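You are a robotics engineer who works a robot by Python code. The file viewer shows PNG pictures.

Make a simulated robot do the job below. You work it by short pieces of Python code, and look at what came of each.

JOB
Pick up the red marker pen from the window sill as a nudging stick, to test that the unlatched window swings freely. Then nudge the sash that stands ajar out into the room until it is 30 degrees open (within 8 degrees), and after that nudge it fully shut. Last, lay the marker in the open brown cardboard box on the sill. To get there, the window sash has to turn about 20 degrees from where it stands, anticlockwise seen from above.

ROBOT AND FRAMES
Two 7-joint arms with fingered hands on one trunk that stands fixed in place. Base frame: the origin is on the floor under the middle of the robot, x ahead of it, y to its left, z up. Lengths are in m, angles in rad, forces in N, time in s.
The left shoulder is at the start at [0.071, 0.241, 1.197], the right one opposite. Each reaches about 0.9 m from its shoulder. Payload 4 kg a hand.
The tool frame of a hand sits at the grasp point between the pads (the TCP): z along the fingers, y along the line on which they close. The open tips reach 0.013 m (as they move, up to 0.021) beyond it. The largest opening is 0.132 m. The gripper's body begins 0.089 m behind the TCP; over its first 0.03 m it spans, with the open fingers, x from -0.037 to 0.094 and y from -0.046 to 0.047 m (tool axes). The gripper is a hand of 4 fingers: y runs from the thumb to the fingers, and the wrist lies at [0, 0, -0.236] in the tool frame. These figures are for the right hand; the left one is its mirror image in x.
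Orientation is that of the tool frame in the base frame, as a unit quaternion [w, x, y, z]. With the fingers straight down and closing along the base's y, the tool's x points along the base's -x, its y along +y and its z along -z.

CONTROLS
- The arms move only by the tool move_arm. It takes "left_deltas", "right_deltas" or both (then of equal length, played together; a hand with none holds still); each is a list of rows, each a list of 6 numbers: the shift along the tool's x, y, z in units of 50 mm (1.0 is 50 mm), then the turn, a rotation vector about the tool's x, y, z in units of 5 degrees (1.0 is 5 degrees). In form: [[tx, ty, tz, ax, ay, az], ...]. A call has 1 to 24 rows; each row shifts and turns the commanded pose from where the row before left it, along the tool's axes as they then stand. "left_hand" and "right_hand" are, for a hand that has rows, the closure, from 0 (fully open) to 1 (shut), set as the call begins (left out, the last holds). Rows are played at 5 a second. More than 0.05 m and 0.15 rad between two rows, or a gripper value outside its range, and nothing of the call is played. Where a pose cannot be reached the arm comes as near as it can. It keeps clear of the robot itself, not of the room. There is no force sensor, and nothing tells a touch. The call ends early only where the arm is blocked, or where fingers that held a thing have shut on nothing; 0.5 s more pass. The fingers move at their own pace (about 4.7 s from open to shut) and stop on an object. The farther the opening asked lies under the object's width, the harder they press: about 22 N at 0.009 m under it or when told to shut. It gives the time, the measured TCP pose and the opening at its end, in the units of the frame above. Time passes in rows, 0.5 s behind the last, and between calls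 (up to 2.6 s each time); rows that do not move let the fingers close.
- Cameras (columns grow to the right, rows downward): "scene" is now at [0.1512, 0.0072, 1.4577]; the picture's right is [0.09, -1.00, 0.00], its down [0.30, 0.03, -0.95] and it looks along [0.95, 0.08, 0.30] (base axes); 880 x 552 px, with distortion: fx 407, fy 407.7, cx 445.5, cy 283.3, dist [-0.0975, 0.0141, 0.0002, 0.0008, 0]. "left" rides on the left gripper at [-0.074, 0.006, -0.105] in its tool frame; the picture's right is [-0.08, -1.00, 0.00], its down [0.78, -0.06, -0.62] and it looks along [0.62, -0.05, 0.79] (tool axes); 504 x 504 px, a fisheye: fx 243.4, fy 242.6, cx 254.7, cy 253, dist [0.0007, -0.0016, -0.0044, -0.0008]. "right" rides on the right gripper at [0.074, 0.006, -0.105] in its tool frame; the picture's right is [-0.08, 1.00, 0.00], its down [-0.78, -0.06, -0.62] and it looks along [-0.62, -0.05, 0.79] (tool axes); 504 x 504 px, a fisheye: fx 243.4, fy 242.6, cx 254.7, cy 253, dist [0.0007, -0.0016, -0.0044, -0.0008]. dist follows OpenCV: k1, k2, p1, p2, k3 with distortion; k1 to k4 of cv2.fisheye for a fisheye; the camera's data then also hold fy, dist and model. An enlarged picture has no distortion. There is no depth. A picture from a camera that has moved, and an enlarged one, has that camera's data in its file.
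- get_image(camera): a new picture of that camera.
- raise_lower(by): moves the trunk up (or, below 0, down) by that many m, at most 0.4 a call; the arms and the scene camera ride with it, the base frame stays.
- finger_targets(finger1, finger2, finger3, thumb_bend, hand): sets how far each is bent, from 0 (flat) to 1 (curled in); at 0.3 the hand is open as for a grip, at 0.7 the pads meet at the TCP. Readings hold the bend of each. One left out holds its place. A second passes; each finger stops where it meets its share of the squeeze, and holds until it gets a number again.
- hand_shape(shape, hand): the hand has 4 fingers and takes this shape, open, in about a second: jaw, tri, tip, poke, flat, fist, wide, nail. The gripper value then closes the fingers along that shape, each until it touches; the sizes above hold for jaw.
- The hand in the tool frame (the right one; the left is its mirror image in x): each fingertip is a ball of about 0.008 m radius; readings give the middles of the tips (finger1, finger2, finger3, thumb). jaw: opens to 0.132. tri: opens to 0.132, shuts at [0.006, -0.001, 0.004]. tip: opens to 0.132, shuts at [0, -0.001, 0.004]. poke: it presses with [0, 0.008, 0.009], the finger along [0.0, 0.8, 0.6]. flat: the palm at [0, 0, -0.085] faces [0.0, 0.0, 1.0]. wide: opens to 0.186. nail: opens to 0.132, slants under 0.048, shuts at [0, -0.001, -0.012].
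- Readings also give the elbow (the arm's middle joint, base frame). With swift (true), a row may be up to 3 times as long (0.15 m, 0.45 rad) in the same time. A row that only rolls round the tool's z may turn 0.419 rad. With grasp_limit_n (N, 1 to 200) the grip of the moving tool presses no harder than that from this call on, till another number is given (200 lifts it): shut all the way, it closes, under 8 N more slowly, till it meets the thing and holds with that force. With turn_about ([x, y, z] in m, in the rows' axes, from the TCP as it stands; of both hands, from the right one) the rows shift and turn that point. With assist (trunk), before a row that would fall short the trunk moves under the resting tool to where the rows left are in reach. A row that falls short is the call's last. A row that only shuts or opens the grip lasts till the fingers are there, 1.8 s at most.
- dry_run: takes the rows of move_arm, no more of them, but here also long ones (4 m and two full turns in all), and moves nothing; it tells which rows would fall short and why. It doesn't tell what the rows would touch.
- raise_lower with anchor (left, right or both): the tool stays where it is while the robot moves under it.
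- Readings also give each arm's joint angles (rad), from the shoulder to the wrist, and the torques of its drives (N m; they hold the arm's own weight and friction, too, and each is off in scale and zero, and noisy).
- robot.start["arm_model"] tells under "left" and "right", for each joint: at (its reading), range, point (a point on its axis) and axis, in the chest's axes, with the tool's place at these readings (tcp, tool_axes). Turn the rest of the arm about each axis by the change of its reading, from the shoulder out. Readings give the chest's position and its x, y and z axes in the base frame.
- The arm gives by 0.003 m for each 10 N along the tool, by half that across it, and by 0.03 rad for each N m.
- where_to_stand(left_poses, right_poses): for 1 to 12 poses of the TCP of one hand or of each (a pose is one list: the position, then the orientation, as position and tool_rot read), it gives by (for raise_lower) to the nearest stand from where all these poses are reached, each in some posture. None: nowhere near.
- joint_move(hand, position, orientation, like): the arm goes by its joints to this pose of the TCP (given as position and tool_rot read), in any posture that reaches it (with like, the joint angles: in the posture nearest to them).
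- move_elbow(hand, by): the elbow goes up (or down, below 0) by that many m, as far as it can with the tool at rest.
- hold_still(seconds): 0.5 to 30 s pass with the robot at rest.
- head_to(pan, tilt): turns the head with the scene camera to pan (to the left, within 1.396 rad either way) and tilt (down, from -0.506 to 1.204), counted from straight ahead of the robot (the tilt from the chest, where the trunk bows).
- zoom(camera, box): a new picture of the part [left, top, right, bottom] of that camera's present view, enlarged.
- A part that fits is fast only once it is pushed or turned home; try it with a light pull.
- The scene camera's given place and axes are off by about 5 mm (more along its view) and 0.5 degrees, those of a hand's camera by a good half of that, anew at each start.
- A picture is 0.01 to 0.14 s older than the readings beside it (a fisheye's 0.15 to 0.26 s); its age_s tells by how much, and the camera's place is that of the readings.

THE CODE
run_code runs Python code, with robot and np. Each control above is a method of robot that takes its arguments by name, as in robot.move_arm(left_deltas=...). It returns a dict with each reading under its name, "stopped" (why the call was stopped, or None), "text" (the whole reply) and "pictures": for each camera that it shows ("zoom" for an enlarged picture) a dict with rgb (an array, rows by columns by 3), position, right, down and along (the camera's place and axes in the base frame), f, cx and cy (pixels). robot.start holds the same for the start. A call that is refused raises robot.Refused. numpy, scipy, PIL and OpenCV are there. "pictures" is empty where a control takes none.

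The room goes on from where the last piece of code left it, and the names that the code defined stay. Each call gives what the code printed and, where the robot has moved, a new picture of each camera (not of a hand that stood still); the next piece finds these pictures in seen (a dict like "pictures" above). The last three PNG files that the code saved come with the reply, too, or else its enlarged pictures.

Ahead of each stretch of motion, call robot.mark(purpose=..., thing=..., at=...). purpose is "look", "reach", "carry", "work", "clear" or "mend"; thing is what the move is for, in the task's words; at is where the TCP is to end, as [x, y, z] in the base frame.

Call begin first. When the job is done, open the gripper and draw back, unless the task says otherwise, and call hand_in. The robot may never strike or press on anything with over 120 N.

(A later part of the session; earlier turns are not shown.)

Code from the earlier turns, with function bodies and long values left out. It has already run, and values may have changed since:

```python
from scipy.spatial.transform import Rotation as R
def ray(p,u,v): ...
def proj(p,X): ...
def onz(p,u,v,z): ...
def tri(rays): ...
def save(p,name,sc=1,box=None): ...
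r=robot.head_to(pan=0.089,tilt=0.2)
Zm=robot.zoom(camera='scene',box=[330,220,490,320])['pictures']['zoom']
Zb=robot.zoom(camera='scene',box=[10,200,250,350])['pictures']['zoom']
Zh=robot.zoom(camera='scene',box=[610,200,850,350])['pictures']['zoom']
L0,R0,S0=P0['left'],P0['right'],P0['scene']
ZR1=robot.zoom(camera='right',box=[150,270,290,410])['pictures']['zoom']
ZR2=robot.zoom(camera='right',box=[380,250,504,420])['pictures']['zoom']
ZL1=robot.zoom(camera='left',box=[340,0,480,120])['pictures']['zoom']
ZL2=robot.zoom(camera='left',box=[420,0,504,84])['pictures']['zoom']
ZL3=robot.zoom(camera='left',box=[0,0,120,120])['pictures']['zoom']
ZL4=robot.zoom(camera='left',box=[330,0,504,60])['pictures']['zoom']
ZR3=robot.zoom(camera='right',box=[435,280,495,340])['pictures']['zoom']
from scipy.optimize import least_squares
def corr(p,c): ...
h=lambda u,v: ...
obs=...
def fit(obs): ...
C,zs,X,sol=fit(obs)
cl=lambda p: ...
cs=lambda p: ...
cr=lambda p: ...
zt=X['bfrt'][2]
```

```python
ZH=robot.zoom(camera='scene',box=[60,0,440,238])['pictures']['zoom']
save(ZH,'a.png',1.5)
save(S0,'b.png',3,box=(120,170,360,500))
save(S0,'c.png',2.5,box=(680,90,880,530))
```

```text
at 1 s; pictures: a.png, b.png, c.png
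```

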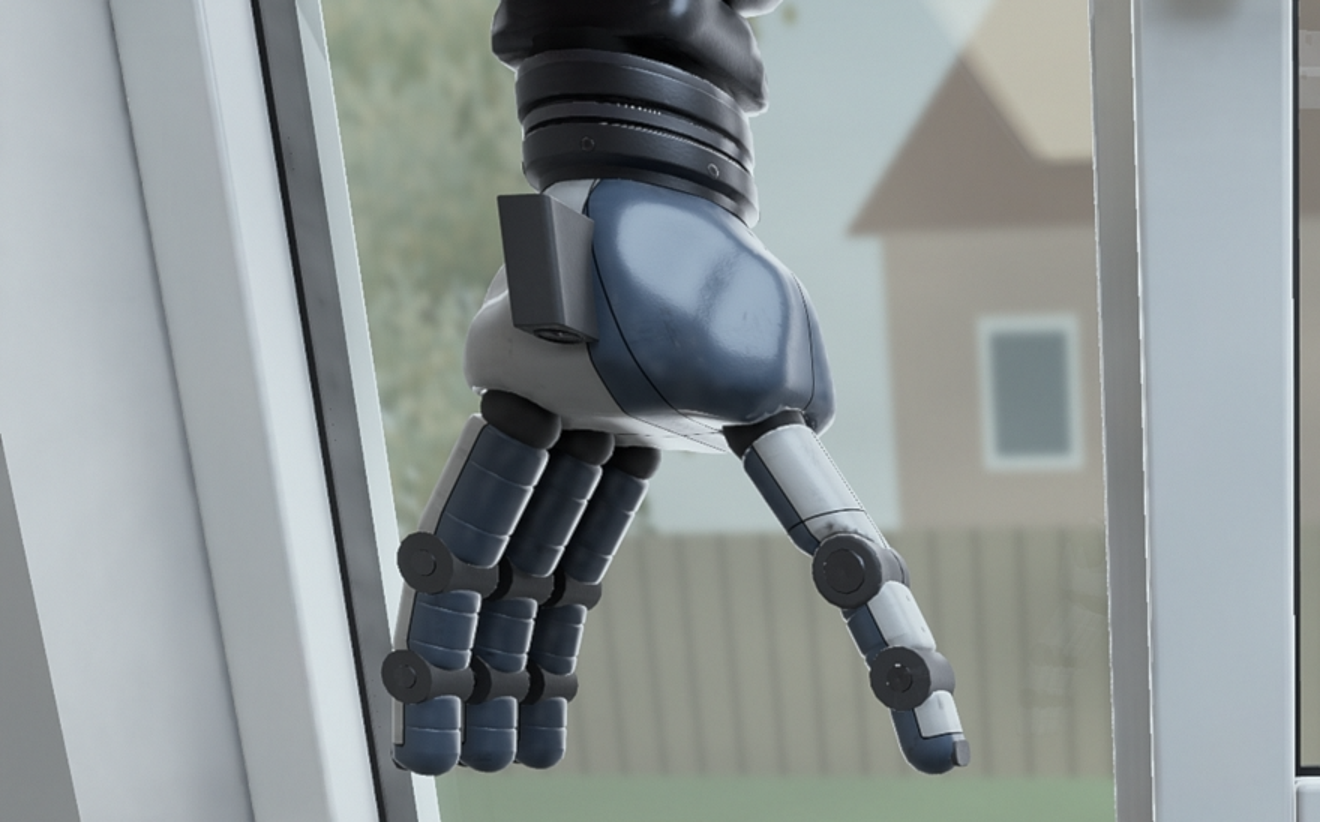

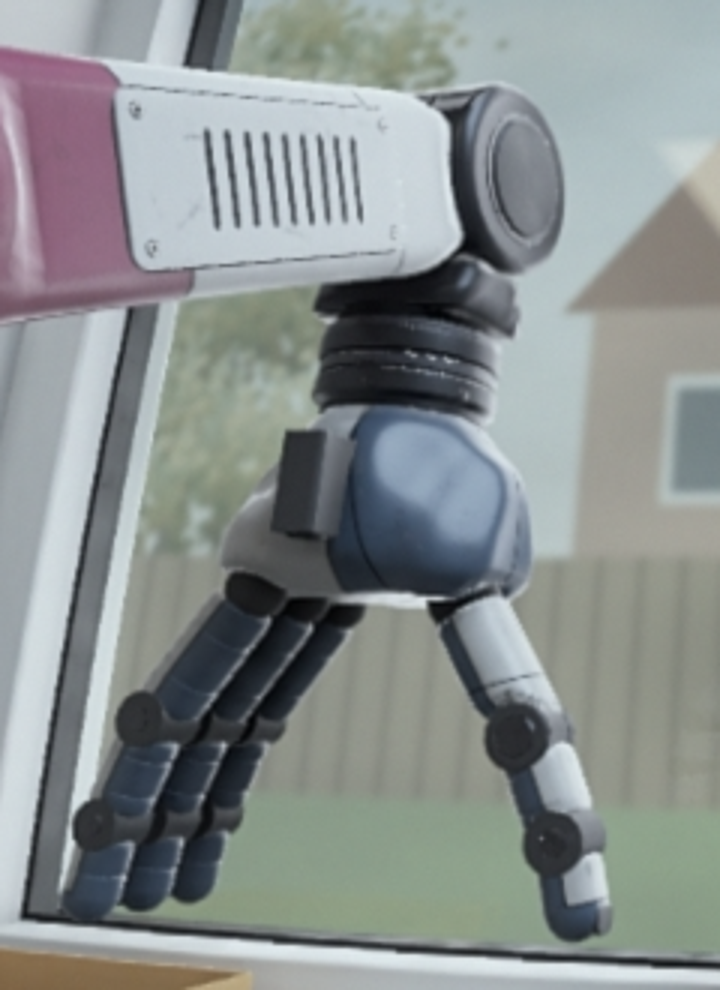

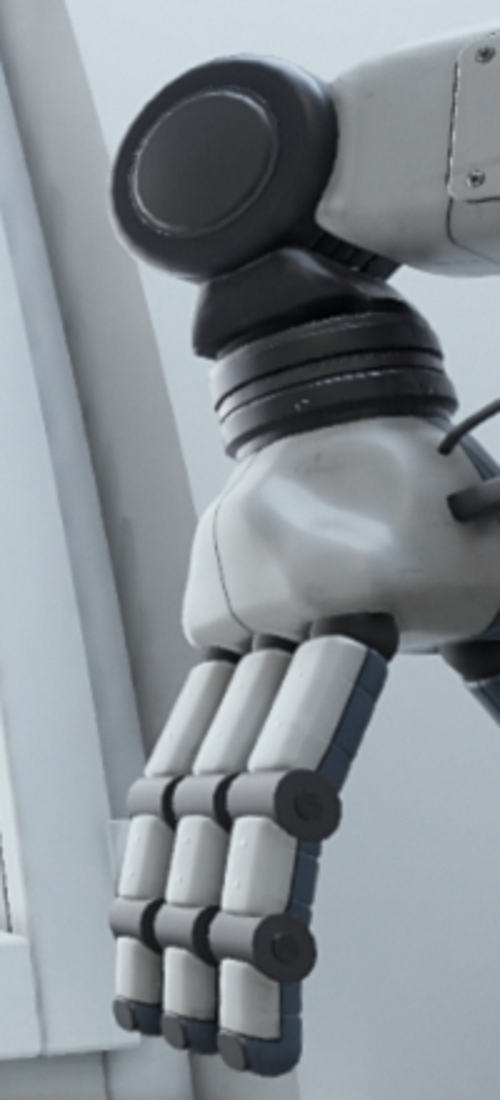

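```python
def Rq(q): return R.from_quat([q[1],q[2],q[3],q[0]]).as_matrix()
def qR(M):
    q=R.from_matrix(M).as_quat(); return [float(q[3]),float(q[0]),float(q[1]),float(q[2])]
st=r
pL=np.array(st['left_position']);ML=Rq(st['left_tool_rot'])
def intool(p,u,v,x):
    o,d=ray(p,u,v);o=ML.T@(o-pL);d=ML.T@d
    return o+d*(x-o[0])/d[0]
for n,(u,v,x) in dict(tk=(765,430,0),t2=(843,570,.012),t3=(899,678,.011),tt=(928,745,0),fk=(520,415,.023),f2=(424,562,.034),f3=(405,677,.033),ft=(431,745,.023),fm=(488,745,0),f1=(541,744,-.023)).items():
    print(n,intool(cs(ZH),u/1.5,v/1.5,x))
print('tip r',30/1.5/ZH['f']*0.385)
# handle
def onsash(p,u,v,off=0,a=np.radians(10.05)):
    o,d=ray(p,u,v); n=np.array([-np.cos(a),-np.sin(a),0]); return o+d*((X['sbl']-o)@n+off)/(d@n)
print('handle',onsash(cs(S0),418,207,.045),onsash(cs(S0),505,211,.045),onsash(cs(S0),416,243,0.005),'top',onsash(cs(S0),408,6))
def onx(p,u,v,x):
    o,d=ray(p,u,v); return o+d*(x-o[0])/d[0]
print('mullion left',onx(cs(Zm),260,178,.7935),'frame top',onx(cs(Zm),100,172,.7935),'rail top',onsash(cs(Zm),700,20))
AM=robot.start['arm_model']['left']
def fk(q,st=None,AM=AM):
    st=st or robot.start
    T=np.eye(4);pts=[]
    for i in range(7):
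        p=np.array(AM['point'][i]);a=np.array(AM['axis'][i]);a=a/np.linalg.norm(a)
        pts.append(T[:3,:3]@p+T[:3,3])
        Ri=R.from_rotvec(a*(q[i]-AM['at'][i])).as_matrix();Ti=np.eye(4);Ti[:3,:3]=Ri;Ti[:3,3]=p-Ri@p;T=T@Ti
    Cx=np.array(st['chest axes']).T;c=np.array(st['chest position'])
    return c+Cx@(T[:3,:3]@np.array(AM['tcp'])+T[:3,3]),Cx@T[:3,:3]@np.array(AM['tool_axes']).T,c+np.array(pts)@Cx.T
print(fk(st['left_joint angles']))
```

```text
tk [ 0.     -0.0292 -0.092 ]
t2 [ 0.012  -0.0561 -0.05  ]
t3 [ 0.011  -0.0706 -0.0187]
tt [ 0.     -0.0736  0.0017]
fk [ 0.023   0.0315 -0.0923]
f2 [ 0.034   0.0584 -0.0509]
f3 [ 0.033   0.0706 -0.0187]
ft [0.023  0.0745 0.0014]
fm [0.     0.0748 0.0021]
f1 [-0.023   0.0743  0.0025]
tip r 0.009709962168978563
handle [0.6475 0.0914 1.7218] [ 0.6686 -0.0275  1.7213] [0.6867 0.0995 1.6854] top [0.6867 0.1283 2.1675]
mullion left [0.7935 0.1757 1.3312] frame top [0.7935 0.2231 1.3324] rail top [0.7018 0.0432 1.3822]
(array([0.5377, 0.2417, 1.4029]), array([[-1.    , -0.0009, -0.0005],
       [-0.001 ,  1.    , -0.0005],
       [ 0.0005, -0.0004, -1.    ]]), array([[0.0714, 0.1709, 1.1971],
       [0.0714, 0.2419, 1.1971],
       [0.1203, 0.2503, 1.2873],
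       [0.2605, 0.2626, 1.4843],
       [0.3416, 0.261 , 1.5524],
       [0.5378, 0.2418, 1.6392],
       [0.5378, 0.2418, 1.5842]]))
at 1 s; pictures: none, as the robot has not moved
```

```python
rad=np.radians
def digit(t):
    a=rad(np.array([33,22,10.])+t*np.array([-26.5,-42,-63.]));L=[.049,.0345,.0215]
    P=[np.array([.031,-.089])]
    for l,b in zip(L,a):P.append(P[-1]+l*np.array([np.sin(b),np.cos(b)]))
    return np.array(P)
def boxpts(lo,hi,n=5):
    g=np.stack(np.meshgrid(*[np.linspace(a,b,n) for a,b in zip(lo,hi)]),-1).reshape(-1,3);return np.c_[g,np.zeros(len(g))]
def hand(ts):
    D={}
    for n,x,sg,t in zip(('f1','f2','f3','th'),(-.023,0,.023,0),(1,1,1,-1),ts):
        P=digit(t);rr=[.011,.0105,.0095,.008];S=[]
        for i in range(3):
            for u in np.linspace(0,1,8):
                p=P[i]*(1-u)+P[i+1]*u;S.append([x,sg*p[0],p[1],rr[i]*(1-u)+rr[i+1]*u+(.001 if n=='th' else 0)])
        D[n]=np.array(S)
    D['body']=boxpts([-.04,-.047,-.14],[.04,.047,-.089],7)
    D['cam']=boxpts([-.094,-.02,-.135],[.062,.025,-.089],7)
    D['wrist']=np.array([[0,0,z,.045] for z in np.linspace(-.16,-.236,4)])
    return D
def sdbox(P,lo,hi):
    c=(np.array(lo)+hi)/2;e=(np.array(hi)-lo)/2;q=np.abs(P-c)-e
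    return np.linalg.norm(np.maximum(q,0),axis=1)+np.minimum(q.max(1),0)
H=np.array([.768,-.338,0]);A0=10.05
def sashM(a): return R.from_euler('z',rad(a)).as_matrix()
sb=sashM(A0).T@(X['sbl']-H);print('corner in sash frame',sb)
SB=dict(lip=.023,inset=.012,depth=.065)
def dsash(P,a):
    Q=(P-H)@sashM(a)
    return np.minimum(sdbox(Q,[sb[0],0,1.319],[sb[0]+SB['lip'],sb[1],2.17]),sdbox(Q,[sb[0],.015,1.333],[sb[0]+SB['depth'],sb[1]-SB['inset'],2.15]))
def dsill(P): return sdbox(P,[.641,-.41,1.25],[.9,.71,zs])
def clear(p,M,ts,fn):
    return {n:round(float((fn(p+S[:,:3]@M.T)-S[:,3]).min()),4) for n,S in hand(ts).items()}
def ori(head,lean,tilt,far=True):
    M=np.array([[0,-1,0],[-1,0,0],[0,0,-1.]]).T if far else np.array([[0,1,0],[1,0,0],[0,0,-1.]]).T
    return R.from_euler('z',rad(head)).as_matrix()@R.from_euler('x',-rad(lean)).as_matrix()@R.from_euler('y',-rad(tilt)).as_matrix()@M
um=(X['tail']-X['cap']);Lm=np.linalg.norm(um);um/=Lm;print(Lm,um)
for far in (True,False):
  for s_ in (.015,.028):
    for head in (-11,3):
      for lean in (0,20,30,40):
        for tilt in (0,15):
            M=ori(head,lean,tilt,far);c=X['cap']+um*s_;p=c-M@[0,0,.008]
            cc=clear(p,M,[.72]*4,lambda P:dsash(P,A0));k=min(cc,key=cc.get)
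            print(far,s_,head,lean,tilt,k,cc[k],'th',cc['th'],'f3',cc['f3'],'body',cc['body'])
```

```text
corner in sash frame [0.0013 0.4742 1.3192]
0.13658285491614525 [-0.1909 -0.9816 -0.0033]
True 0.015 -11 0 0 wrist -0.0219 th 0.0082 f3 0.0154 body -0.0191
True 0.015 -11 0 15 body -0.0105 th 0.0066 f3 0.0328 body -0.0105
True 0.015 -11 20 0 cam -0.0048 th 0.0222 f3 0.0228 body 0.0139
True 0.015 -11 20 15 cam 0.0023 th 0.0206 f3 0.027 body 0.0173
True 0.015 -11 30 0 cam 0.0135 th 0.0256 f3 0.021 body 0.0311
True 0.015 -11 30 15 cam 0.0212 th 0.0232 f3 0.0239 body 0.0364
True 0.015 -11 40 0 f3 0.0193 th 0.0265 f3 0.0193 body 0.048
True 0.015 -11 40 15 f3 0.0208 th 0.0251 f3 0.0208 body 0.0543
True 0.015 3 0 0 cam -0.0263 th 0.0171 f3 0.009 body -0.0092
True 0.015 3 0 15 body -0.0109 th 0.0099 f3 0.0269 body -0.0109
True 0.015 3 20 0 cam -0.0024 th 0.0291 f3 0.0174 body 0.0178
True 0.015 3 20 15 cam -0.0005 th 0.0256 f3 0.0227 body 0.0197
True 0.015 3 30 0 f3 0.0159 th 0.03 f3 0.0159 body 0.0359
True 0.015 3 30 15 cam 0.0195 th 0.0278 f3 0.0198 body 0.0384
True 0.015 3 40 0 f3 0.0144 th 0.0304 f3 0.0144 body 0.0536
True 0.015 3 40 15 f3 0.0169 th 0.0292 f3 0.0169 body 0.056
True 0.028 -11 0 0 wrist -0.0341 th -0.0039 f3 0.0168 body -0.0261
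True 0.028 -11 0 15 body -0.0139 th -0.0062 f3 0.0337 body -0.0139
True 0.028 -11 20 0 cam -0.011 th 0.0104 f3 0.0227 body 0.0012
True 0.028 -11 20 15 cam 0.0048 th 0.0112 f3 0.0282 body 0.0054
True 0.028 -11 30 0 cam 0.0016 th 0.0168 f3 0.0207 body 0.019
True 0.028 -11 30 15 cam 0.009 th 0.014 f3 0.0252 body 0.0239
True 0.028 -11 40 0 f3 0.0187 th 0.0202 f3 0.0187 body 0.0356
True 0.028 -11 40 15 th 0.0166 th 0.0166 f3 0.0221 body 0.0417
True 0.028 3 0 0 wrist -0.0341 th 0.0062 f3 0.0132 body -0.0206
True 0.028 3 0 15 body -0.0193 th -0.0026 f3 0.0307 body -0.0193
True 0.028 3 20 0 cam -0.0114 th 0.0198 f3 0.0201 body 0.0048
True 0.028 3 20 15 cam -0.0006 th 0.0149 f3 0.0256 body 0.0076
True 0.028 3 30 0 cam 0.0042 th 0.0216 f3 0.0181 body 0.0231
True 0.028 3 30 15 cam 0.0074 th 0.0175 f3 0.0226 body 0.0263
True 0.028 3 40 0 f3 0.0162 th 0.0227 f3 0.0162 body 0.0409
True 0.028 3 40 15 f3 0.0194 th 0.0198 f3 0.0194 body 0.0441
False 0.015 -11 0 0 wrist -0.0219 th 0.0253 f3 0.0307 body -0.0191
False 0.015 -11 0 15 f1 -0.014 th 0.0393 f3 0.0306 body -0.0105
False 0.015 -11 20 0 cam -0.0194 th 0.0359 f3 0.0446 body 0.0139
False 0.015 -11 20 15 cam -0.0025 th 0.0389 f3 0.0431 body 0.0173
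False 0.015 -11 30 0 cam -0.0112 th 0.0362 f3 0.0476 body 0.0311
False 0.015 -11 30 15 cam -0.0019 th 0.0381 f3 0.0462 body 0.0364
False 0.015 -11 40 0 cam 0.0087 th 0.0359 f3 0.0492 body 0.048
False 0.015 -11 40 15 f1 0.0059 th 0.0369 f3 0.0485 body 0.0543
False 0.015 3 0 0 cam -0.0305 th 0.0197 f3 0.0378 body -0.0092
False 0.015 3 0 15 f1 -0.0117 th 0.0334 f3 0.0339 body -0.0109
False 0.015 3 20 0 cam -0.0227 th 0.0312 f3 0.0498 body 0.0178
False 0.015 3 20 15 cam -0.0065 th 0.0349 f3 0.0476 body 0.0197
False 0.015 3 30 0 cam -0.0099 th 0.032 f3 0.0517 body 0.0359
False 0.015 3 30 15 cam -0.0079 th 0.0344 f3 0.0503 body 0.0384
False 0.015 3 40 0 cam 0.0123 th 0.0323 f3 0.0529 body 0.0536
False 0.015 3 40 15 f1 0.0108 th 0.0336 f3 0.0521 body 0.056
False 0.028 -11 0 0 wrist -0.0341 th 0.0175 f3 0.0185 body -0.0261
False 0.028 -11 0 15 f1 -0.0219 th 0.0338 f3 0.0176 body -0.0139
False 0.028 -11 20 0 cam -0.0185 th 0.0291 f3 0.0329 body 0.0012
False 0.028 -11 20 15 f1 -0.0057 th 0.0337 f3 0.0315 body 0.0054
False 0.028 -11 30 0 cam -0.0168 th 0.0297 f3 0.0381 body 0.019
False 0.028 -11 30 15 f1 -0.0005 th 0.0332 f3 0.0356 body 0.0239
False 0.028 -11 40 0 cam -0.0017 th 0.03 f3 0.0409 body 0.0356
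False 0.028 -11 40 15 f1 0.0019 th 0.0325 f3 0.0389 body 0.0417
False 0.028 3 0 0 wrist -0.0341 th 0.014 f3 0.025 body -0.0206
False 0.028 3 0 15 f1 -0.0224 th 0.0305 f3 0.0214 body -0.0193
False 0.028 3 20 0 cam -0.0281 th 0.0263 f3 0.0385 body 0.0048
False 0.028 3 20 15 cam -0.0048 th 0.0314 f3 0.0357 body 0.0076
False 0.028 3 30 0 cam -0.0128 th 0.0271 f3 0.0416 body 0.0231
False 0.028 3 30 15 cam -0.0046 th 0.0311 f3 0.0392 body 0.0263
False 0.028 3 40 0 cam 0.0001 th 0.0276 f3 0.0439 body 0.0409
False 0.028 3 40 15 cam 0.0031 th 0.0306 f3 0.0422 body 0.0441
at 1 s; pictures: none, as the robot has not moved
```

```python
RG=np.array(AM['range'])
def ik(p,M,q0,st=None,w=1e-3,fix=None):
    def f(q):
        a,B,_=fk(q,st);r=np.r_[(a-p),.2*R.from_matrix(B@M.T).as_rotvec(),w*(q-q0)]
        if fix: r=np.r_[r,.05*(q[fix[0]]-fix[1])]
        return r
    s=least_squares(f,np.clip(q0,RG[:,0]+.011,RG[:,1]-.011),bounds=(RG[:,0]+.01,RG[:,1]-.01))
    return s.x,float(np.linalg.norm(s.fun[:6]))
print('clip',onz(cl(ZL4),*h(230,182),zs+.01),onz(cl(ZL4),*h(385,285),zs+.01))
def stz(dz): return {'chest axes':robot.start['chest axes'],'chest position':np.array(robot.start['chest position'])+[0,0,dz]}
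c=X['cap']+um*.034
poses={}
for hd in(-11,0):
  for tl in (5,15): M=ori(hd,35,tl);poses['grasp',hd,tl]=(c-M@[0,0,.008],M)
poses['slid']=(np.array([.685,.27,1.303]),ori(5,0,15))
poses['hook']=(np.array([.71,.21,1.41]),ori(20,0,45))
poses['open']=(np.array([.53,.17,1.41]),ori(35,0,45))
poses['shut']=(np.array([.69,.17,1.41]),ori(50,0,30))
poses['box']=(np.array([.70,.55,1.32]),ori(10,-10,10))
poses['box2']=(np.array([.70,.48,1.32]),ori(0,10,10,False))
np.set_printoptions(precision=3,suppress=True,linewidth=150)
for dz in(0,.13):
  for k,(p,M) in poses.items():
    for q2 in (.1,.35,.6):
        q,e=ik(p,M,np.array([2.2,q2,.8,.8,-.5,-1.6,-2.6 if k!='box2' else 0]),stz(dz),fix=(1,q2))
        print(dz,k,q,round(e,4))
print(robot.where_to_stand(left_poses=[list(map(float,p))+qR(M) for p,M in poses.values()])['text'])
```

```text
clip [0.7102 0.1638 1.2903] [0.702  0.1253 1.2903]
0 ('grasp', -11, 5) [ 2.038  0.119  2.3    0.177 -1.61  -1.916 -2.979] 0.02
0 ('grasp', -11, 5) [ 2.097  0.188  1.55   0.271 -0.863 -1.82  -2.964] 0.0204
0 ('grasp', -11, 5) [ 2.095  0.237  1.564  0.368 -0.865 -1.784 -2.925] 0.0219
0 ('grasp', -11, 15) [ 2.219  0.228  0.986  0.426 -0.351 -1.627 -2.992] 0.004
0 ('grasp', -11, 15) [ 2.124  0.327  1.502  0.559 -0.831 -1.627 -2.856] 0.0007
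0 ('grasp', -11, 15) [ 2.109  0.379  1.564  0.659 -0.885 -1.591 -2.807] 0.0054
0 ('grasp', 0, 5) [ 2.173  0.104  0.661  0.179 -0.04  -1.778 -2.916] 0.0035
0 ('grasp', 0, 5) [ 2.11   0.241  1.549  0.392 -0.886 -1.737 -2.756] 0.0059
0 ('grasp', 0, 5) [ 2.108  0.306  1.565  0.522 -0.893 -1.684 -2.702] 0.0099
0 ('grasp', 0, 15) [ 2.498  0.187  0.342  0.826  0.202 -1.309 -2.992] 0.0016
0 ('grasp', 0, 15) [ 2.395  0.351  0.823  0.839 -0.297 -1.309 -2.788] 0.0
0 ('grasp', 0, 15) [ 2.129  0.466  1.562  0.871 -0.966 -1.46  -2.543] 0.0024
0 slid [ 2.487  0.122  0.279  0.633 -0.323 -1.541 -2.992] 0.0004
0 slid [ 2.246  0.338  1.404  0.639 -1.362 -1.796 -2.762] 0.0003
0 slid [ 2.2    0.383  1.561  0.718 -1.491 -1.826 -2.716] 0.0047
0 hook [ 2.681  0.1    0.591  0.908 -0.913 -1.216 -2.36 ] 0.0
0 hook [ 2.334  0.297  1.538  0.919 -1.792 -1.627 -2.263] 0.0009
0 hook [ 2.323  0.321  1.565  0.961 -1.815 -1.629 -2.248] 0.0045
0 open [ 2.957  0.233  0.903  1.485 -1.131 -1.56  -1.722] 0.002
0 open [ 2.763  0.348  1.215  1.497 -1.364 -1.776 -1.644] 0.0
0 open [ 2.54   0.399  1.544  1.509 -1.588 -1.997 -1.619] 0.0022
0 shut [ 2.323 -0.106  1.541  0.266 -1.832 -1.879 -2.093] 0.0276
0 shut [ 2.321 -0.066  1.559  0.344 -1.835 -1.888 -2.054] 0.0287
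0 shut [ 2.322 -0.03   1.565  0.414 -1.826 -1.892 -2.019] 0.0303
0 box [ 2.331  0.575  1.058  0.57  -1.472 -1.619 -2.992] 0.0652
0 box [ 2.319  0.592  1.123  0.584 -1.524 -1.632 -2.992] 0.065
0 box [ 2.308  0.609  1.18   0.6   -1.568 -1.643 -2.992] 0.0649
0 box2 [ 2.223  0.278 -1.477  0.223  1.465 -1.785 -0.435] 0.051
0 box2 [ 2.303  0.36  -0.317  0.185  0.299 -1.705 -0.347] 0.0509
0 box2 [ 2.219  0.488  1.507  0.209 -1.463 -1.786 -0.208] 0.051
0.13 ('grasp', -11, 5) [ 1.682  0.204  2.556  0.557 -1.816 -1.921 -2.903] 0.002
0.13 ('grasp', -11, 5) [ 1.947  0.342  1.42   0.605 -0.771 -1.607 -2.97 ] 0.0002
0.13 ('grasp', -11, 5) [ 1.907  0.39   1.564  0.694 -0.898 -1.595 -2.907] 0.0048
0.13 ('grasp', -11, 15) [ 2.202  0.439  0.902  0.984 -0.382 -1.197 -2.992] 0.0051
0.13 ('grasp', -11, 15) [ 2.195  0.46   0.927  1.004 -0.404 -1.186 -2.992] 0.0016
0.13 ('grasp', -11, 15) [ 1.923  0.554  1.547  1.021 -0.946 -1.345 -2.771] 0.0007
0.13 ('grasp', 0, 5) [ 2.255  0.297  0.606  0.863 -0.068 -1.288 -2.992] 0.0034
0.13 ('grasp', 0, 5) [ 2.227  0.351  0.733  0.887 -0.196 -1.277 -2.947] 0.0
0.13 ('grasp', 0, 5) [ 1.92   0.492  1.559  0.91  -0.946 -1.445 -2.652] 0.0018
0.13 ('grasp', 0, 15) [ 2.419  0.343  0.5    1.182 -0.03  -0.95  -2.992] 0.0043
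0.13 ('grasp', 0, 15) [ 2.41   0.371  0.531  1.193 -0.06  -0.941 -2.992] 0.0004
0.13 ('grasp', 0, 15) [ 2.099  0.598  1.243  1.195 -0.821 -1.106 -2.588] 0.0
0.13 slid [ 2.546  0.106  0.102  1.134 -0.19  -1.081 -2.992] 0.0001
0.13 slid [ 2.461  0.35   0.554  1.134 -0.725 -1.204 -2.718] 0.0
0.13 slid [ 2.044  0.582  1.496  1.136 -1.489 -1.626 -2.506] 0.0002
0.13 hook [ 2.732  0.1    0.409  1.37  -0.965 -0.846 -2.075] 0.0
0.13 hook [ 2.545  0.35   0.86   1.37  -1.432 -1.156 -1.931] 0.0
0.13 hook [ 2.138  0.498  1.559  1.378 -1.929 -1.578 -1.977] 0.0012
0.13 open [ 2.957  0.222  0.766  1.865 -1.186 -1.276 -1.419] 0.002
0.13 open [ 2.816  0.35   0.958  1.873 -1.334 -1.459 -1.357] 0.0
0.13 open [ 2.32   0.503  1.563  1.877 -1.677 -1.965 -1.324] 0.0011
0.13 shut [ 2.243  0.094  1.287  0.765 -1.543 -1.794 -1.739] 0.0001
0.13 shut [ 2.144  0.138  1.561  0.821 -1.798 -1.896 -1.725] 0.0039
0.13 shut [ 2.144  0.164  1.567  0.869 -1.796 -1.891 -1.703] 0.0075
0.13 box [ 2.187  0.625  0.97   0.636 -1.368 -1.519 -2.992] 0.0333
0.13 box [ 2.157  0.652  1.095  0.648 -1.467 -1.55  -2.992] 0.0325
0.13 box [ 2.13   0.676  1.198  0.666 -1.547 -1.574 -2.992] 0.0321
0.13 box2 [ 2.029  0.272 -1.5    0.299  1.549 -1.747 -0.517] 0.0166
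0.13 box2 [ 2.098  0.364 -0.634  0.19   0.678 -1.675 -0.424] 0.0159
0.13 box2 [ 2.028  0.53   1.488  0.233 -1.387 -1.73  -0.24 ] 0.016
by: None
at 1 s; pictures: scene
```

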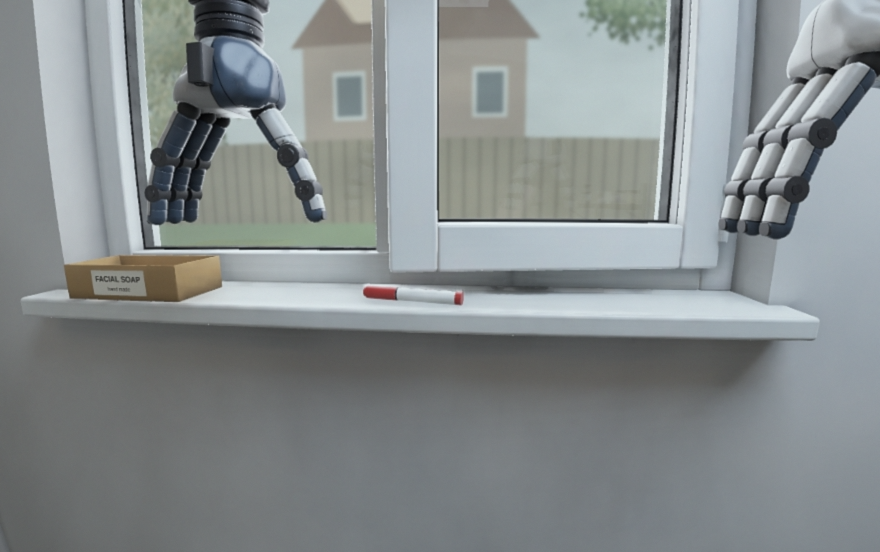

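```python
def wts(L):
    r=robot.where_to_stand(left_poses=[list(map(float,p))+qR(M) for p,M in L]);return r.get('by')
for k,v in poses.items(): print(k,wts([v]))
for tl in (10,15,20,25,30,35):
    print(tl,'far',wts([([.70,.53,1.32],ori(10,-10,tl))]),wts([([.70,.53,1.32],ori(20,-15,tl))]),'near',wts([([.70,.47,1.32],ori(0,10,tl,False))]),wts([([.70,.47,1.32],ori(15,0,tl,False))]))
for wz in(1.5,1.6,1.75):
    out=[]
    for d in (.62,.65,.66,.67,.68,.69,.70,.72,.74):
        wx=.071+np.sqrt(d*d-(wz-1.197)**2);M=ori(0,0,60,False);p=np.array([wx,.241,wz])+M[:,2]*.236
        out.append((round(float(wx),3),wts([(p,M)])))
    print(wz,out)
```

```text
('grasp', -11, 5) None
('grasp', -11, 15) None
('grasp', 0, 5) None
('grasp', 0, 15) 0.1
slid 0.1
hook 0.1
open 0.0
shut None
box None
box2 None
10 far None None near None None
15 far None None near None None
20 far None None near None None
25 far None None near None None
30 far 0.1 None near None 0.1
35 far 0.1 0.1 near 0.1 0.1
1.5 [(0.612, 0.1), (0.646, 0.1), (0.657, None), (0.669, None), (0.68, None), (0.691, None), (0.702, None), (0.724, None), (0.746, None)]
1.6 [(0.542, 0.1), (0.581, 0.1), (0.594, 0.1), (0.606, None), (0.619, None), (0.631, None), (0.643, None), (0.668, None), (0.692, None)]
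1.75 [(0.351, 0.1), (0.413, 0.1), (0.431, 0.1), (0.449, 0.1), (0.467, 0.1), (0.484, 0.1), (0.5, None), (0.532, None), (0.563, None)]
at 1 s; pictures: scene
```

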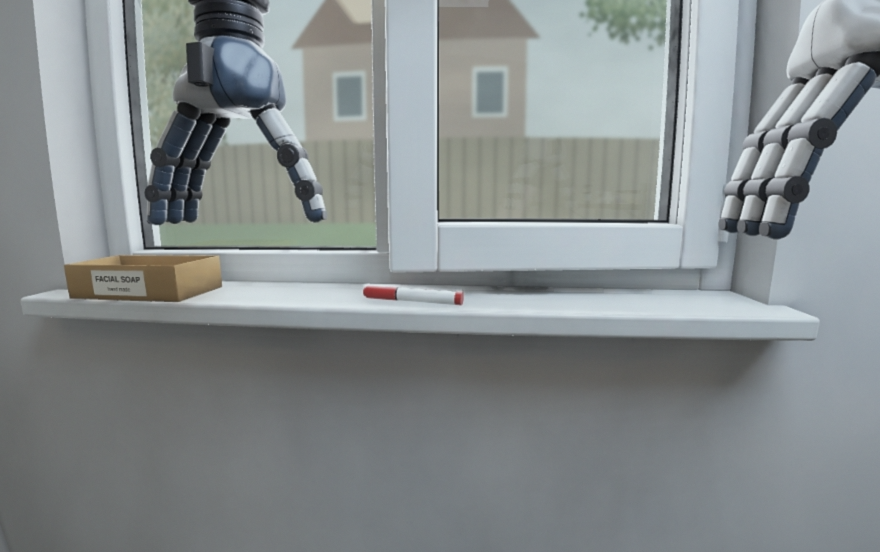

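```python
def show(r):
    global st
    st=r
    print('stopped',r['stopped'],'t',r['clock'])
    for k in('left_position','left_tool_rot','left_width','left_bend','left_fingertips','left_joint angles','left_joint torques','left_elbow','chest position','trunk travel left (down, up)'): print(k,r.get(k))
robot.mark(purpose='reach',thing='red marker pen',at=[0.69,0.137,1.295])
r=robot.finger_targets(finger2=0.65,thumb_bend=0.50,hand='left');show(r)
r=robot.raise_lower(by=0.135,anchor='left');show(r);print(r['text'])
```

```text
stopped None t 2.6
left_position [0.5379, 0.2413, 1.4028]
left_tool_rot [0.002, 0.0, 1.0, 0.0]
left_width 0.1268
left_bend [0.3, 0.53, 0.3, 0.34]
left_fingertips [[-0.0231, 0.0742, 0.0055], [0.0003, 0.0338, 0.0111], [0.0228, 0.0745, 0.0042], [0.0003, -0.066, 0.0061]]
left_joint angles [2.726, 0.082, 0.246, 0.679, -0.204, -1.986, 1.669]
left_joint torques [15.45, -0.62, 0.36, -6.51, -0.1, 0.03, -0.09]
left_elbow [0.2603, 0.2647, 1.485]
chest position [0.0515, 0.0007, 1.1987]
trunk travel left (down, up) [-0.21, 0.141]
stopped None t 5.2
left_position [0.5378, 0.2404, 1.4026]
left_tool_rot [0.001, 0.0, 1.0, 0.0]
left_width 0.1048
left_bend [0.3, 0.65, 0.3, 0.46]
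left_fingertips [[-0.0231, 0.0742, 0.0055], [0.0008, 0.0155, 0.006], [0.0228, 0.0745, 0.0042], [0.0004, -0.0433, 0.0037]]
left_joint angles [2.704, 0.145, 0.222, 1.225, -0.223, -1.51, 1.728]
left_joint torques [16.45, -1.21, 1.23, -8.1, -0.16, -0.11, -0.16]
left_elbow [0.2216, 0.2857, 1.6272]
chest position [0.0307, -0.0007, 1.3339]
trunk travel left (down, up) [-0.345, 0.006]
clock: 5.2
left_position: [0.5378, 0.2404, 1.4026]
left_tool_rot: [0.001, 0.0, 1.0, 0.0]
left_width: 0.1048
left_shape: fingers
left_bend: [0.3, 0.65, 0.3, 0.46]
left_fingertips: [[-0.0231, 0.0742, 0.0055], [0.0008, 0.0155, 0.006], [0.0228, 0.0745, 0.0042], [0.0004, -0.0433, 0.0037]]
left_joint angles: [2.704, 0.145, 0.222, 1.225, -0.223, -1.51, 1.728]
left_joint torques: [16.45, -1.21, 1.23, -8.1, -0.16, -0.11, -0.16]
left_elbow: [0.2216, 0.2857, 1.6272]
right_position: [0.4436, -0.2423, 1.5364]
right_tool_rot: [0.001, -0.002, 1.0, 0.001]
right_width: 0.132
right_shape: jaw
right_bend: [0.3, 0.3, 0.3, 0.3]
right_fingertips: [[0.023, 0.0744, 0.0053], [-0.0004, 0.074, 0.0046], [-0.0233, 0.0746, 0.0052], [-0.0002, -0.0751, 0.0042]]
right_joint angles: [2.887, 0.269, 0.478, 1.127, -0.37, -1.881, -1.265]
right_joint torques: [9.93, -3.01, 2.01, -5.44, 0.06, -0.09, -0.03]
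right_elbow: [0.1604, -0.3183, 1.6493]
trunk travel left (down, up): [-0.345, 0.006]
chest position: [0.0307, -0.0007, 1.3339]
chest axes: [[1.0, 0.0, -0.0006], [0.0, 1.0, 0.0], [0.0006, 0.0, 1.0]]
head pan, tilt: [0.089, 0.199]
at 5 s; pictures: scene, right, left
```

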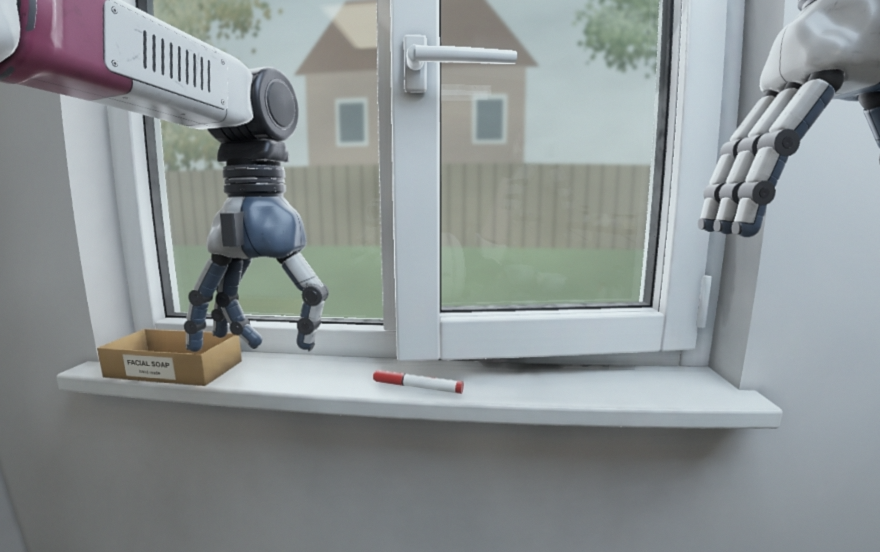

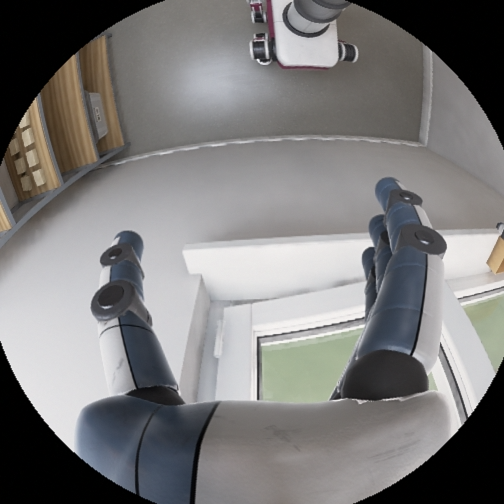

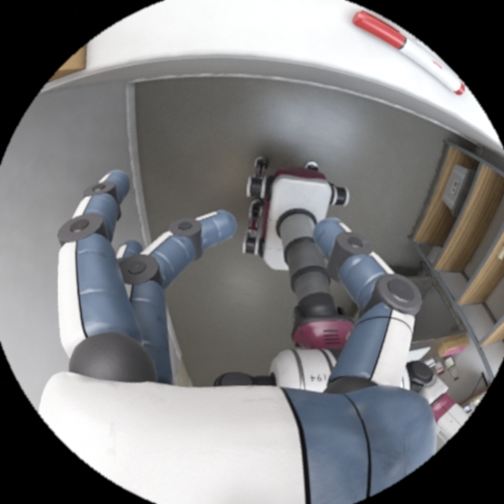

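```python
P2=dict(seen)
r=robot.zoom(camera='scene',box=[150,230,360,362]);ZH2=r['pictures']['zoom'];print(r['text'])
Zm2=robot.zoom(camera='scene',box=[340,320,500,420])['pictures']['zoom']
Zb2=robot.zoom(camera='scene',box=[50,290,270,428])['pictures']['zoom']
Zh2=robot.zoom(camera='scene',box=[590,290,810,428])['pictures']['zoom']
save(ZH2,'a.png');save(Zm2,'b.png');save(Zh2,'c.png')
print({k:v for k,v in Zm2.items() if k!='rgb'})
for n in('cap','ring','tail','sbl','sjl'):print(n,proj(cs(Zm2),X[n]))
for n in('sjr','sbr','fj','rb','rf','hinge'):print(n,proj(cs(Zh2),X[n]))
for n in('bbrt',):print(n,proj(cs(ZH2),X[n]))
```

```text
3.86 times; it has an f, cx and cy of its own
{'position': array([0.137, 0.009, 1.548]), 'right': array([ 0.089, -0.996,  0.   ]), 'down': array([-0.198, -0.018, -0.98 ]), 'along': array([ 0.976,  0.087, -0.198]), 'f': 2184.0, 'cx': 580.3, 'cy': -197.2, 'age_s': 0.128}
cap [[194.431 295.366]]
ring [[356.422 316.11 ]]
tail [[669.025 358.305]]
sbl [[323.355 218.478]]
sjl [[551.696 211.778]]
sjr [[259.404 226.012]]
sbr [[391.917 221.986]]
fj [[330.974 279.845]]
rb [[445.774 284.691]]
rf [[572.749 374.538]]
hinge [[413.759 138.552]]
bbrt [[389.082 418.278]]
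at 5 s; pictures: a.png, b.png, c.png
```

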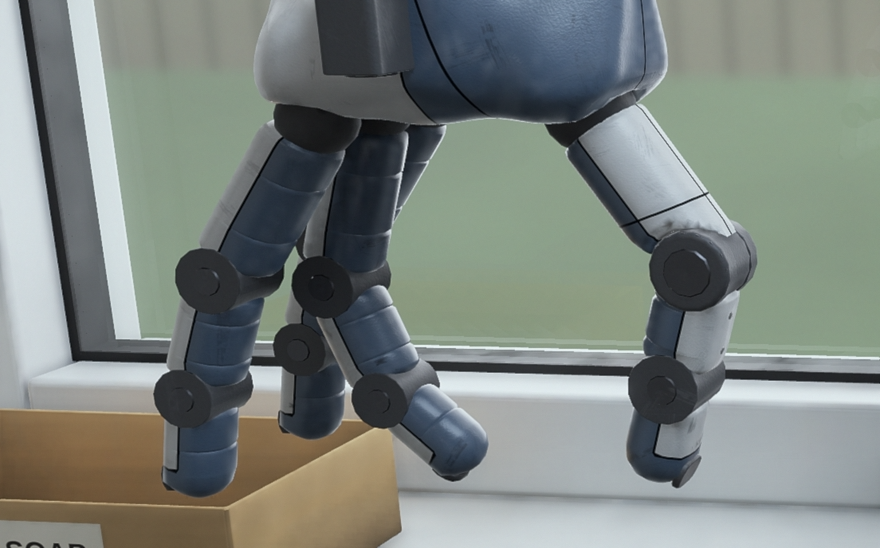

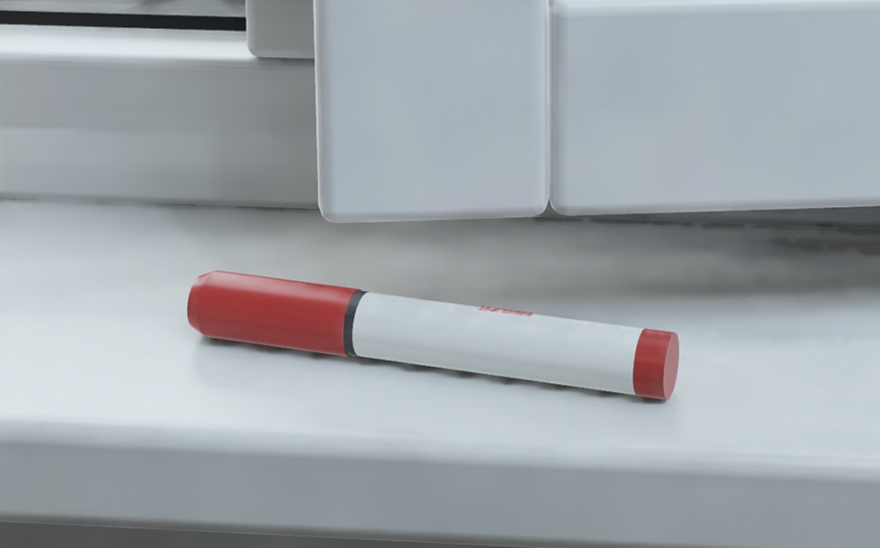

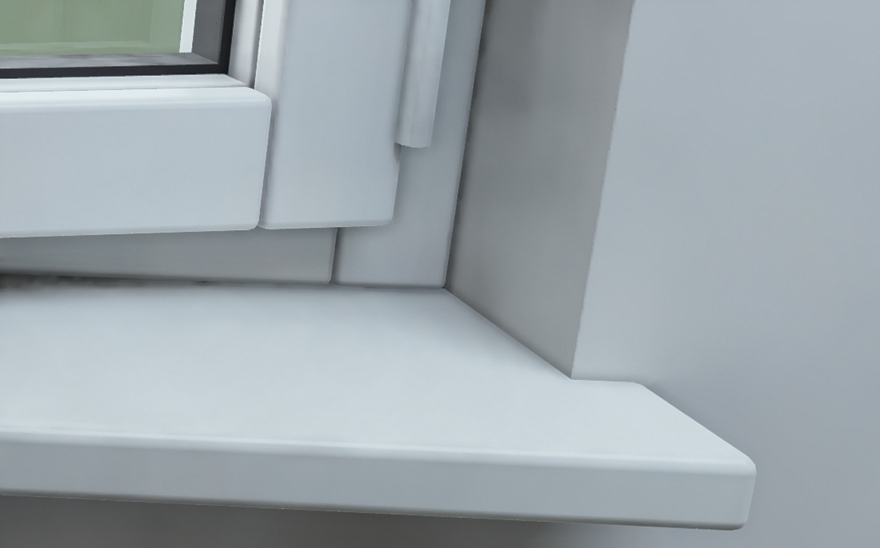

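```python
for n,p,uv in [('cap',Zm2,(198,302)),('ring',Zm2,(359,323)),('tail',Zm2,(671,366)),('sbl',Zm2,(321,223)),('sjl',Zm2,(550,217)),('sjr',Zh2,(259,229)),('sbr',Zh2,(391,226)),('fj',Zh2,(332,283)),('rb',Zh2,(445,288)),('rf',Zh2,(571,378)),('bbrt',ZH2,(390,423))]:
    obs[n].append(('s',p,uv))
C,zs,X,sol=fit(obs);np.set_printoptions(precision=4)
print(sol.cost,C,zs)
for n in X: print(n,X[n])
pL=np.array(st['left_position']);ML=Rq(st['left_tool_rot'])
for n,(u,v,x) in dict(t2=(686,272,.012),t3=(658,392,.011),tt=(662,450,0),f2=(319,288,.011),f3=(377,402,.010),ft=(456,446,0),ft3=(201,462,.023)).items():
    print(n,intool(cs(ZH2),u,v,x))
from scipy.spatial.transform import Slerp
def mkrows(p0,M0,path):
    rows=[]
    for p,M in path:
        rows.append([float(v) for v in np.r_[M0.T@(p-p0)/.05,R.from_matrix(M0.T@M).as_rotvec()/rad(5)]]);p0,M0=p,M
    return rows
um=(X['tail']-X['cap']);um[2]=0;um/=np.linalg.norm(um)
c=X['cap']+um*.034
for hd,ln,tl in[(-11,35,12),(-5,35,12),(-5,35,15),(-8,35,15),(-5,32,12)]:
    M=ori(hd,ln,tl);p=c-M@[0,-.008,.008]
    for q3 in(1.0,1.3,1.6):
        q,e=ik(p,M,np.array([2.2,.4,q3,.8,-.5,-1.6,-2.6]),st,fix=(2,q3));print(hd,ln,tl,q,round(e,4))
    print(p,clear(p,M,[0,.88,0,.5],lambda P:dsash(P,A0)),clear(p,M,[0,.88,0,.5],dsill),-M[:,1])
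```

```text
8.954785544432966 {'s': array([-0.0017, -0.0011,  0.007 , -0.0007, -0.0006, -0.0009]), 'l': array([ 0.0005,  0.0033,  0.0027, -0.0033, -0.0005,  0.0014]), 'r': array([ 0.    ,  0.0021,  0.002 , -0.003 , -0.0033,  0.0005])} 1.2825339865980254
cap [0.6965 0.1672 1.2919]
ring [0.6875 0.1201 1.2919]
tail [0.6705 0.0346 1.2915]
sbl [0.684  0.1282 1.3212]
sjl [0.6935 0.0679 1.3215]
sjr [ 0.7553 -0.2711  1.3211]
sbr [ 0.7655 -0.3313  1.321 ]
fj [ 0.7904 -0.3219  1.2829]
rb [ 0.7902 -0.372   1.2826]
rf [ 0.7017 -0.3722  1.2826]
hinge [ 0.763  -0.3343  1.3604]
bfrb [0.648  0.4155 1.2827]
bfrt [0.6481 0.4152 1.3316]
bbrb [0.7444 0.4139 1.2828]
bbrt [0.7445 0.4138 1.3318]
t2 [ 0.012  -0.0587 -0.0511]
t3 [ 0.011  -0.0484 -0.0181]
tt [ 0.     -0.0431  0.0022]
f2 [ 0.011   0.0432 -0.0443]
f3 [ 0.01    0.0311 -0.0126]
ft [0.     0.0162 0.0029]
ft3 [0.023  0.0736 0.0011]
-11 35 12 [ 2.022   0.4202  1.0423  0.8567 -0.4802 -1.3049 -2.992 ] 0.0021
-11 35 12 [ 1.9225  0.4505  1.2999  0.8392 -0.7066 -1.3721 -2.9223] 0.0
-11 35 12 [ 1.8059  0.4632  1.5998  0.8392 -0.9634 -1.4566 -2.845 ] 0.0
[0.6813 0.1391 1.297 ] {'f1': 0.077, 'f2': 0.0289, 'f3': 0.0555, 'th': 0.0105, 'body': 0.0233, 'cam': 0.0119, 'wrist': 0.0614} {'f1': 0.0165, 'f2': -0.0023, 'f3': 0.0294, 'th': 0.003, 'body': 0.0554, 'cam': 0.0276, 'wrist': 0.0976} [ 0.9829 -0.0696  0.1703]
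-5 35 12 [ 2.0672  0.4549  1.0001  0.9657 -0.4846 -1.1984 -2.8862] 0.0
-5 35 12 [ 1.9432  0.5042  1.2999  0.9657 -0.759  -1.2743 -2.7742] 0.0
-5 35 12 [ 1.8102  0.5184  1.5998  0.9657 -1.0092 -1.3718 -2.6919] 0.0
[0.6808 0.1382 1.297 ] {'f1': 0.0764, 'f2': 0.0286, 'f3': 0.0549, 'th': 0.0116, 'body': 0.0253, 'cam': 0.0114, 'wrist': 0.061} {'f1': 0.0203, 'f2': -0.0023, 'f3': 0.0279, 'th': 0.003, 'body': 0.0575, 'cam': 0.0276, 'wrist': 0.0976} [0.9848 0.0335 0.1703]
-5 35 15 [ 2.0905  0.496   1.0001  1.0616 -0.5232 -1.1072 -2.8471] 0.0
-5 35 15 [ 1.9548  0.5488  1.2999  1.0616 -0.7985 -1.1927 -2.7269] 0.0
-5 35 15 [ 1.8097  0.5638  1.5998  1.0616 -1.0433 -1.2993 -2.6415] 0.0
[0.6805 0.1379 1.2966] {'f1': 0.0772, 'f2': 0.0292, 'f3': 0.0578, 'th': 0.0107, 'body': 0.0266, 'cam': 0.0143, 'wrist': 0.0632} {'f1': 0.0203, 'f2': -0.0033, 'f3': 0.0264, 'th': 0.0044, 'body': 0.0553, 'cam': 0.0252, 'wrist': 0.0956} [0.9752 0.0637 0.212 ]
-8 35 15 [ 2.075   0.4771  1.0001  1.008  -0.4906 -1.1565 -2.9201] 0.0
-8 35 15 [ 1.9457  0.5279  1.2999  1.008  -0.7654 -1.2353 -2.8037] 0.0
-8 35 15 [ 1.8073  0.5424  1.5998  1.008  -1.0134 -1.3358 -2.7189] 0.0
[0.6807 0.1384 1.2966] {'f1': 0.0775, 'f2': 0.0293, 'f3': 0.0581, 'th': 0.0102, 'body': 0.0256, 'cam': 0.0146, 'wrist': 0.0634} {'f1': 0.0185, 'f2': -0.0033, 'f3': 0.0274, 'th': 0.0044, 'body': 0.0545, 'cam': 0.0252, 'wrist': 0.0956} [0.9772 0.0126 0.212 ]
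-5 32 12 [ 2.0775  0.4362  1.      0.9626 -0.5314 -1.212  -2.8612] 0.0
-5 32 12 [ 1.9539  0.4858  1.2999  0.9626 -0.8051 -1.2932 -2.7531] 0.0
-5 32 12 [ 1.8215  0.5     1.5998  0.9626 -1.0549 -1.3949 -2.6753] 0.0
[0.6808 0.1379 1.2971] {'f1': 0.0755, 'f2': 0.0287, 'f3': 0.0526, 'th': 0.0107, 'body': 0.0196, 'cam': 0.0067, 'wrist': 0.0544} {'f1': 0.0208, 'f2': -0.0024, 'f3': 0.0275, 'th': 0.0031, 'body': 0.0616, 'cam': 0.0342, 'wrist': 0.1023} [0.984  0.0245 0.1763]
at 5 s; pictures: none, as the robot has not moved
```

```python
H=np.array([.766,-.335,0]);sb=sashM(A0).T@(X['sbl']-H);print(sb)
def dsill(P): return sdbox(P,[.639,-.41,1.25],[.9,.71,zs])
def ss(u): u=np.clip(u,0,1);return u*u*(3-2*u)
def trap(u,a=.2):
    u=np.clip(u,0,1);v=1/(1-a)
    return v*u*u/(2*a) if u<a else (1-v*(1-u)**2/(2*a) if u>1-a else v*(u-a/2))
Mg=ori(-7,35,13);pg=c-Mg@[0,-.008,.008]+[0,0,.002]
ppre=pg-Mg[:,2]*.04+[-.004,0,0]
path=[];N=24
for i in range(1,N+1):
    u=i/N;k=ss(u)
    M=ori(-7,35*k,13*k)@R.from_euler('z',-rad(277)*(1-trap(u/.95))).as_matrix()
    w=ss((u-.3)/.7)
    p=pL+(ppre-pL)*np.array([w,w**1.5,w**1.5]);path.append((p,M))
    cc=clear(p,M,[0,.88,0,.5],lambda P:dsash(P,A0));c2=clear(p,M,[0,.88,0,.5],dsill)
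    print(i,p,min(cc.values()),min(c2.values()))
rows=mkrows(pL,ML,path);print(np.round(rows,2)[[0,1,5,12,20,23]])
d=robot.dry_run(left_deltas=rows);print(d['text'])
d=robot.dry_run(left_deltas=mkrows(pL,ML,path[1::2]+[(pg,Mg),poses['slid'],poses['hook'],poses['open'],(np.array([.69,.17,1.38]),ori(50,15,35))]));print(d['text'],d.keys())
```

```text
[0.0001 0.4704 1.3212]
1 [0.5378 0.2404 1.4026] 0.1042 0.1295
2 [0.5378 0.2404 1.4026] 0.0994 0.1256
3 [0.5378 0.2404 1.4026] 0.0937 0.1201
4 [0.5378 0.2404 1.4026] 0.0916 0.1143
5 [0.5378 0.2404 1.4026] 0.0954 0.1103
6 [0.5378 0.2404 1.4026] 0.0946 0.1094
7 [0.5378 0.2404 1.4026] 0.105 0.1092
8 [0.5387 0.2404 1.4026] 0.1084 0.1085
9 [0.542  0.2399 1.4022] 0.0967 0.1103
10 [0.5476 0.2388 1.4012] 0.0908 0.1138
11 [0.5551 0.2367 1.3992] 0.0883 0.1178
12 [0.5641 0.2335 1.3963] 0.0751 0.1212
13 [0.5744 0.229  1.3922] 0.0685 0.1045
14 [0.5855 0.2235 1.3872] 0.0687 0.0862
15 [0.5971 0.2169 1.3812] 0.0738 0.0702
16 [0.609  0.2095 1.3744] 0.0811 0.0592
17 [0.6207 0.2016 1.3672] 0.0792 0.0543
18 [0.6319 0.1935 1.3598] 0.0728 0.0512
19 [0.6423 0.1854 1.3524] 0.0548 0.049
20 [0.6516 0.1779 1.3456] 0.0394 0.0465
21 [0.6594 0.1714 1.3396] 0.0272 0.0409
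22 [0.6654 0.1662 1.3349] 0.0192 0.0356
23 [0.6693 0.1629 1.3319] 0.0156 0.0324
24 [0.6706 0.1617 1.3308] 0.0147 0.0313
[[ 0.    0.    0.    0.04  0.01  0.33]
 [ 0.    0.    0.    0.1  -0.03  1.  ]
 [ 0.    0.    0.    0.15 -0.29  3.03]
 [ 0.13  0.16  0.12 -0.45 -0.09  2.98]
 [ 0.06 -0.12  0.19  0.05  0.22  1.49]
 [ 0.   -0.02  0.04  0.01  0.03 -0.01]]
every row is in reach
left fingertips at the last pose, as now bent (base frame): [[0.6, 0.178, 1.301], [0.655, 0.16, 1.325], [0.596, 0.141, 1.327], [0.713, 0.161, 1.336]]
every row is in reach
left fingertips at the last pose, as now bent (base frame): [[0.644, 0.133, 1.33], [0.685, 0.161, 1.368], [0.678, 0.105, 1.342], [0.709, 0.203, 1.401]] dict_keys(['stopped', 'text', 'every row is in reach', 'left fingertips at the last pose, as now bent (base frame)', 'pictures'])
at 5 s; pictures: scene
```

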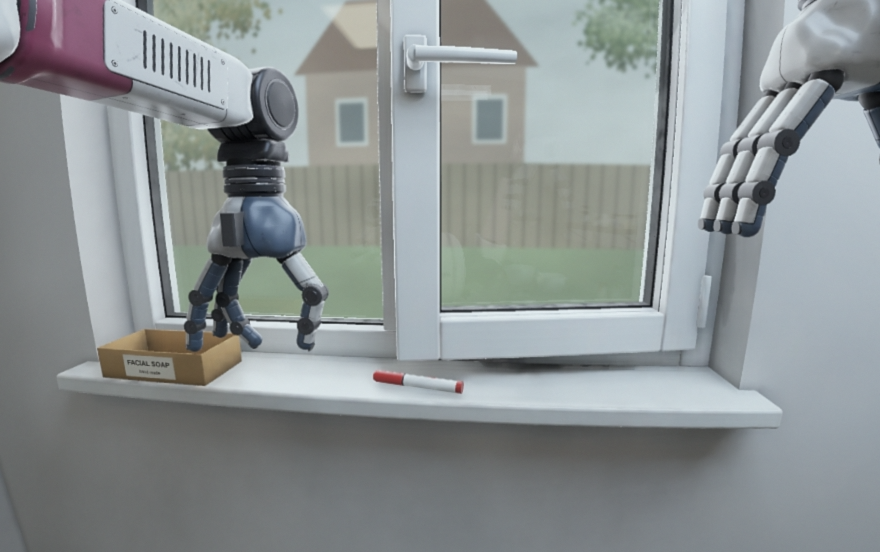

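```python
ppre=pg-Mg[:,2]*.04+[-.003,.008,0]
path=[];mn=[]
for i in range(1,N+1):
    u=i/N;k=ss(u/.95)
    M=ori(-7,35*k,13*k)@R.from_euler('z',-rad(277)*(1-trap(u/.92))).as_matrix()
    w=trap(u,.25)
    p=pL+(ppre-pL)*np.array([w,w**1.5,w**1.5]);path.append((p,M))
    mn.append((min(clear(p,M,[0,.88,0,.5],lambda P:dsash(P,A0)).values()),min(clear(p,M,[0,.88,0,.5],dsill).values())))
print(np.array(mn).T)
assert np.min(mn)>.018
rows=mkrows(pL,ML,path)
d=robot.dry_run(left_deltas=rows);assert 'every row is in reach' in d['text']
robot.mark(purpose='reach',thing='red marker pen',at=[float(v) for v in pg])
r=robot.move_arm(left_deltas=rows,swift=True);show(r);cmd=path[-1]
print(cmd[0],qR(cmd[1]))
```

```text
[[0.1038 0.0976 0.0893 0.0834 0.0823 0.0754 0.0789 0.0773 0.059  0.0492 0.0489 0.0343 0.0313 0.0394 0.0522 0.065  0.0643 0.0579 0.0444 0.0342 0.0276
  0.0242 0.0231 0.0227]
 [0.1291 0.1239 0.1164 0.1088 0.1037 0.1003 0.0958 0.0956 0.0968 0.0964 0.0923 0.0781 0.0634 0.0519 0.0462 0.0437 0.0426 0.0424 0.0423 0.0402 0.036
  0.0333 0.0318 0.0313]]
stopped None t 10.3
left_position [0.6702, 0.1713, 1.3321]
left_tool_rot [-0.153, -0.653, 0.687, -0.278]
left_width 0.1048
left_bend [0.3, 0.65, 0.3, 0.46]
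left_fingertips [[-0.0231, 0.0742, 0.0055], [0.0008, 0.0155, 0.006], [0.0228, 0.0745, 0.0042], [0.0004, -0.0433, 0.0037]]
left_joint angles [1.981, 0.545, 1.339, 0.929, -0.763, -1.379, -2.819]
left_joint torques [21.12, -2.42, 5.59, -3.16, 0.41, 0.35, -0.07]
left_elbow [0.3386, 0.3947, 1.4487]
chest position [0.0306, -0.0001, 1.334]
trunk travel left (down, up) [-0.345, 0.006]
[0.6716 0.1697 1.3308] [-0.15222861801090454, -0.6533847924196341, 0.6871440374958974, -0.278832983391633]
at 10 s; pictures: scene, left
```

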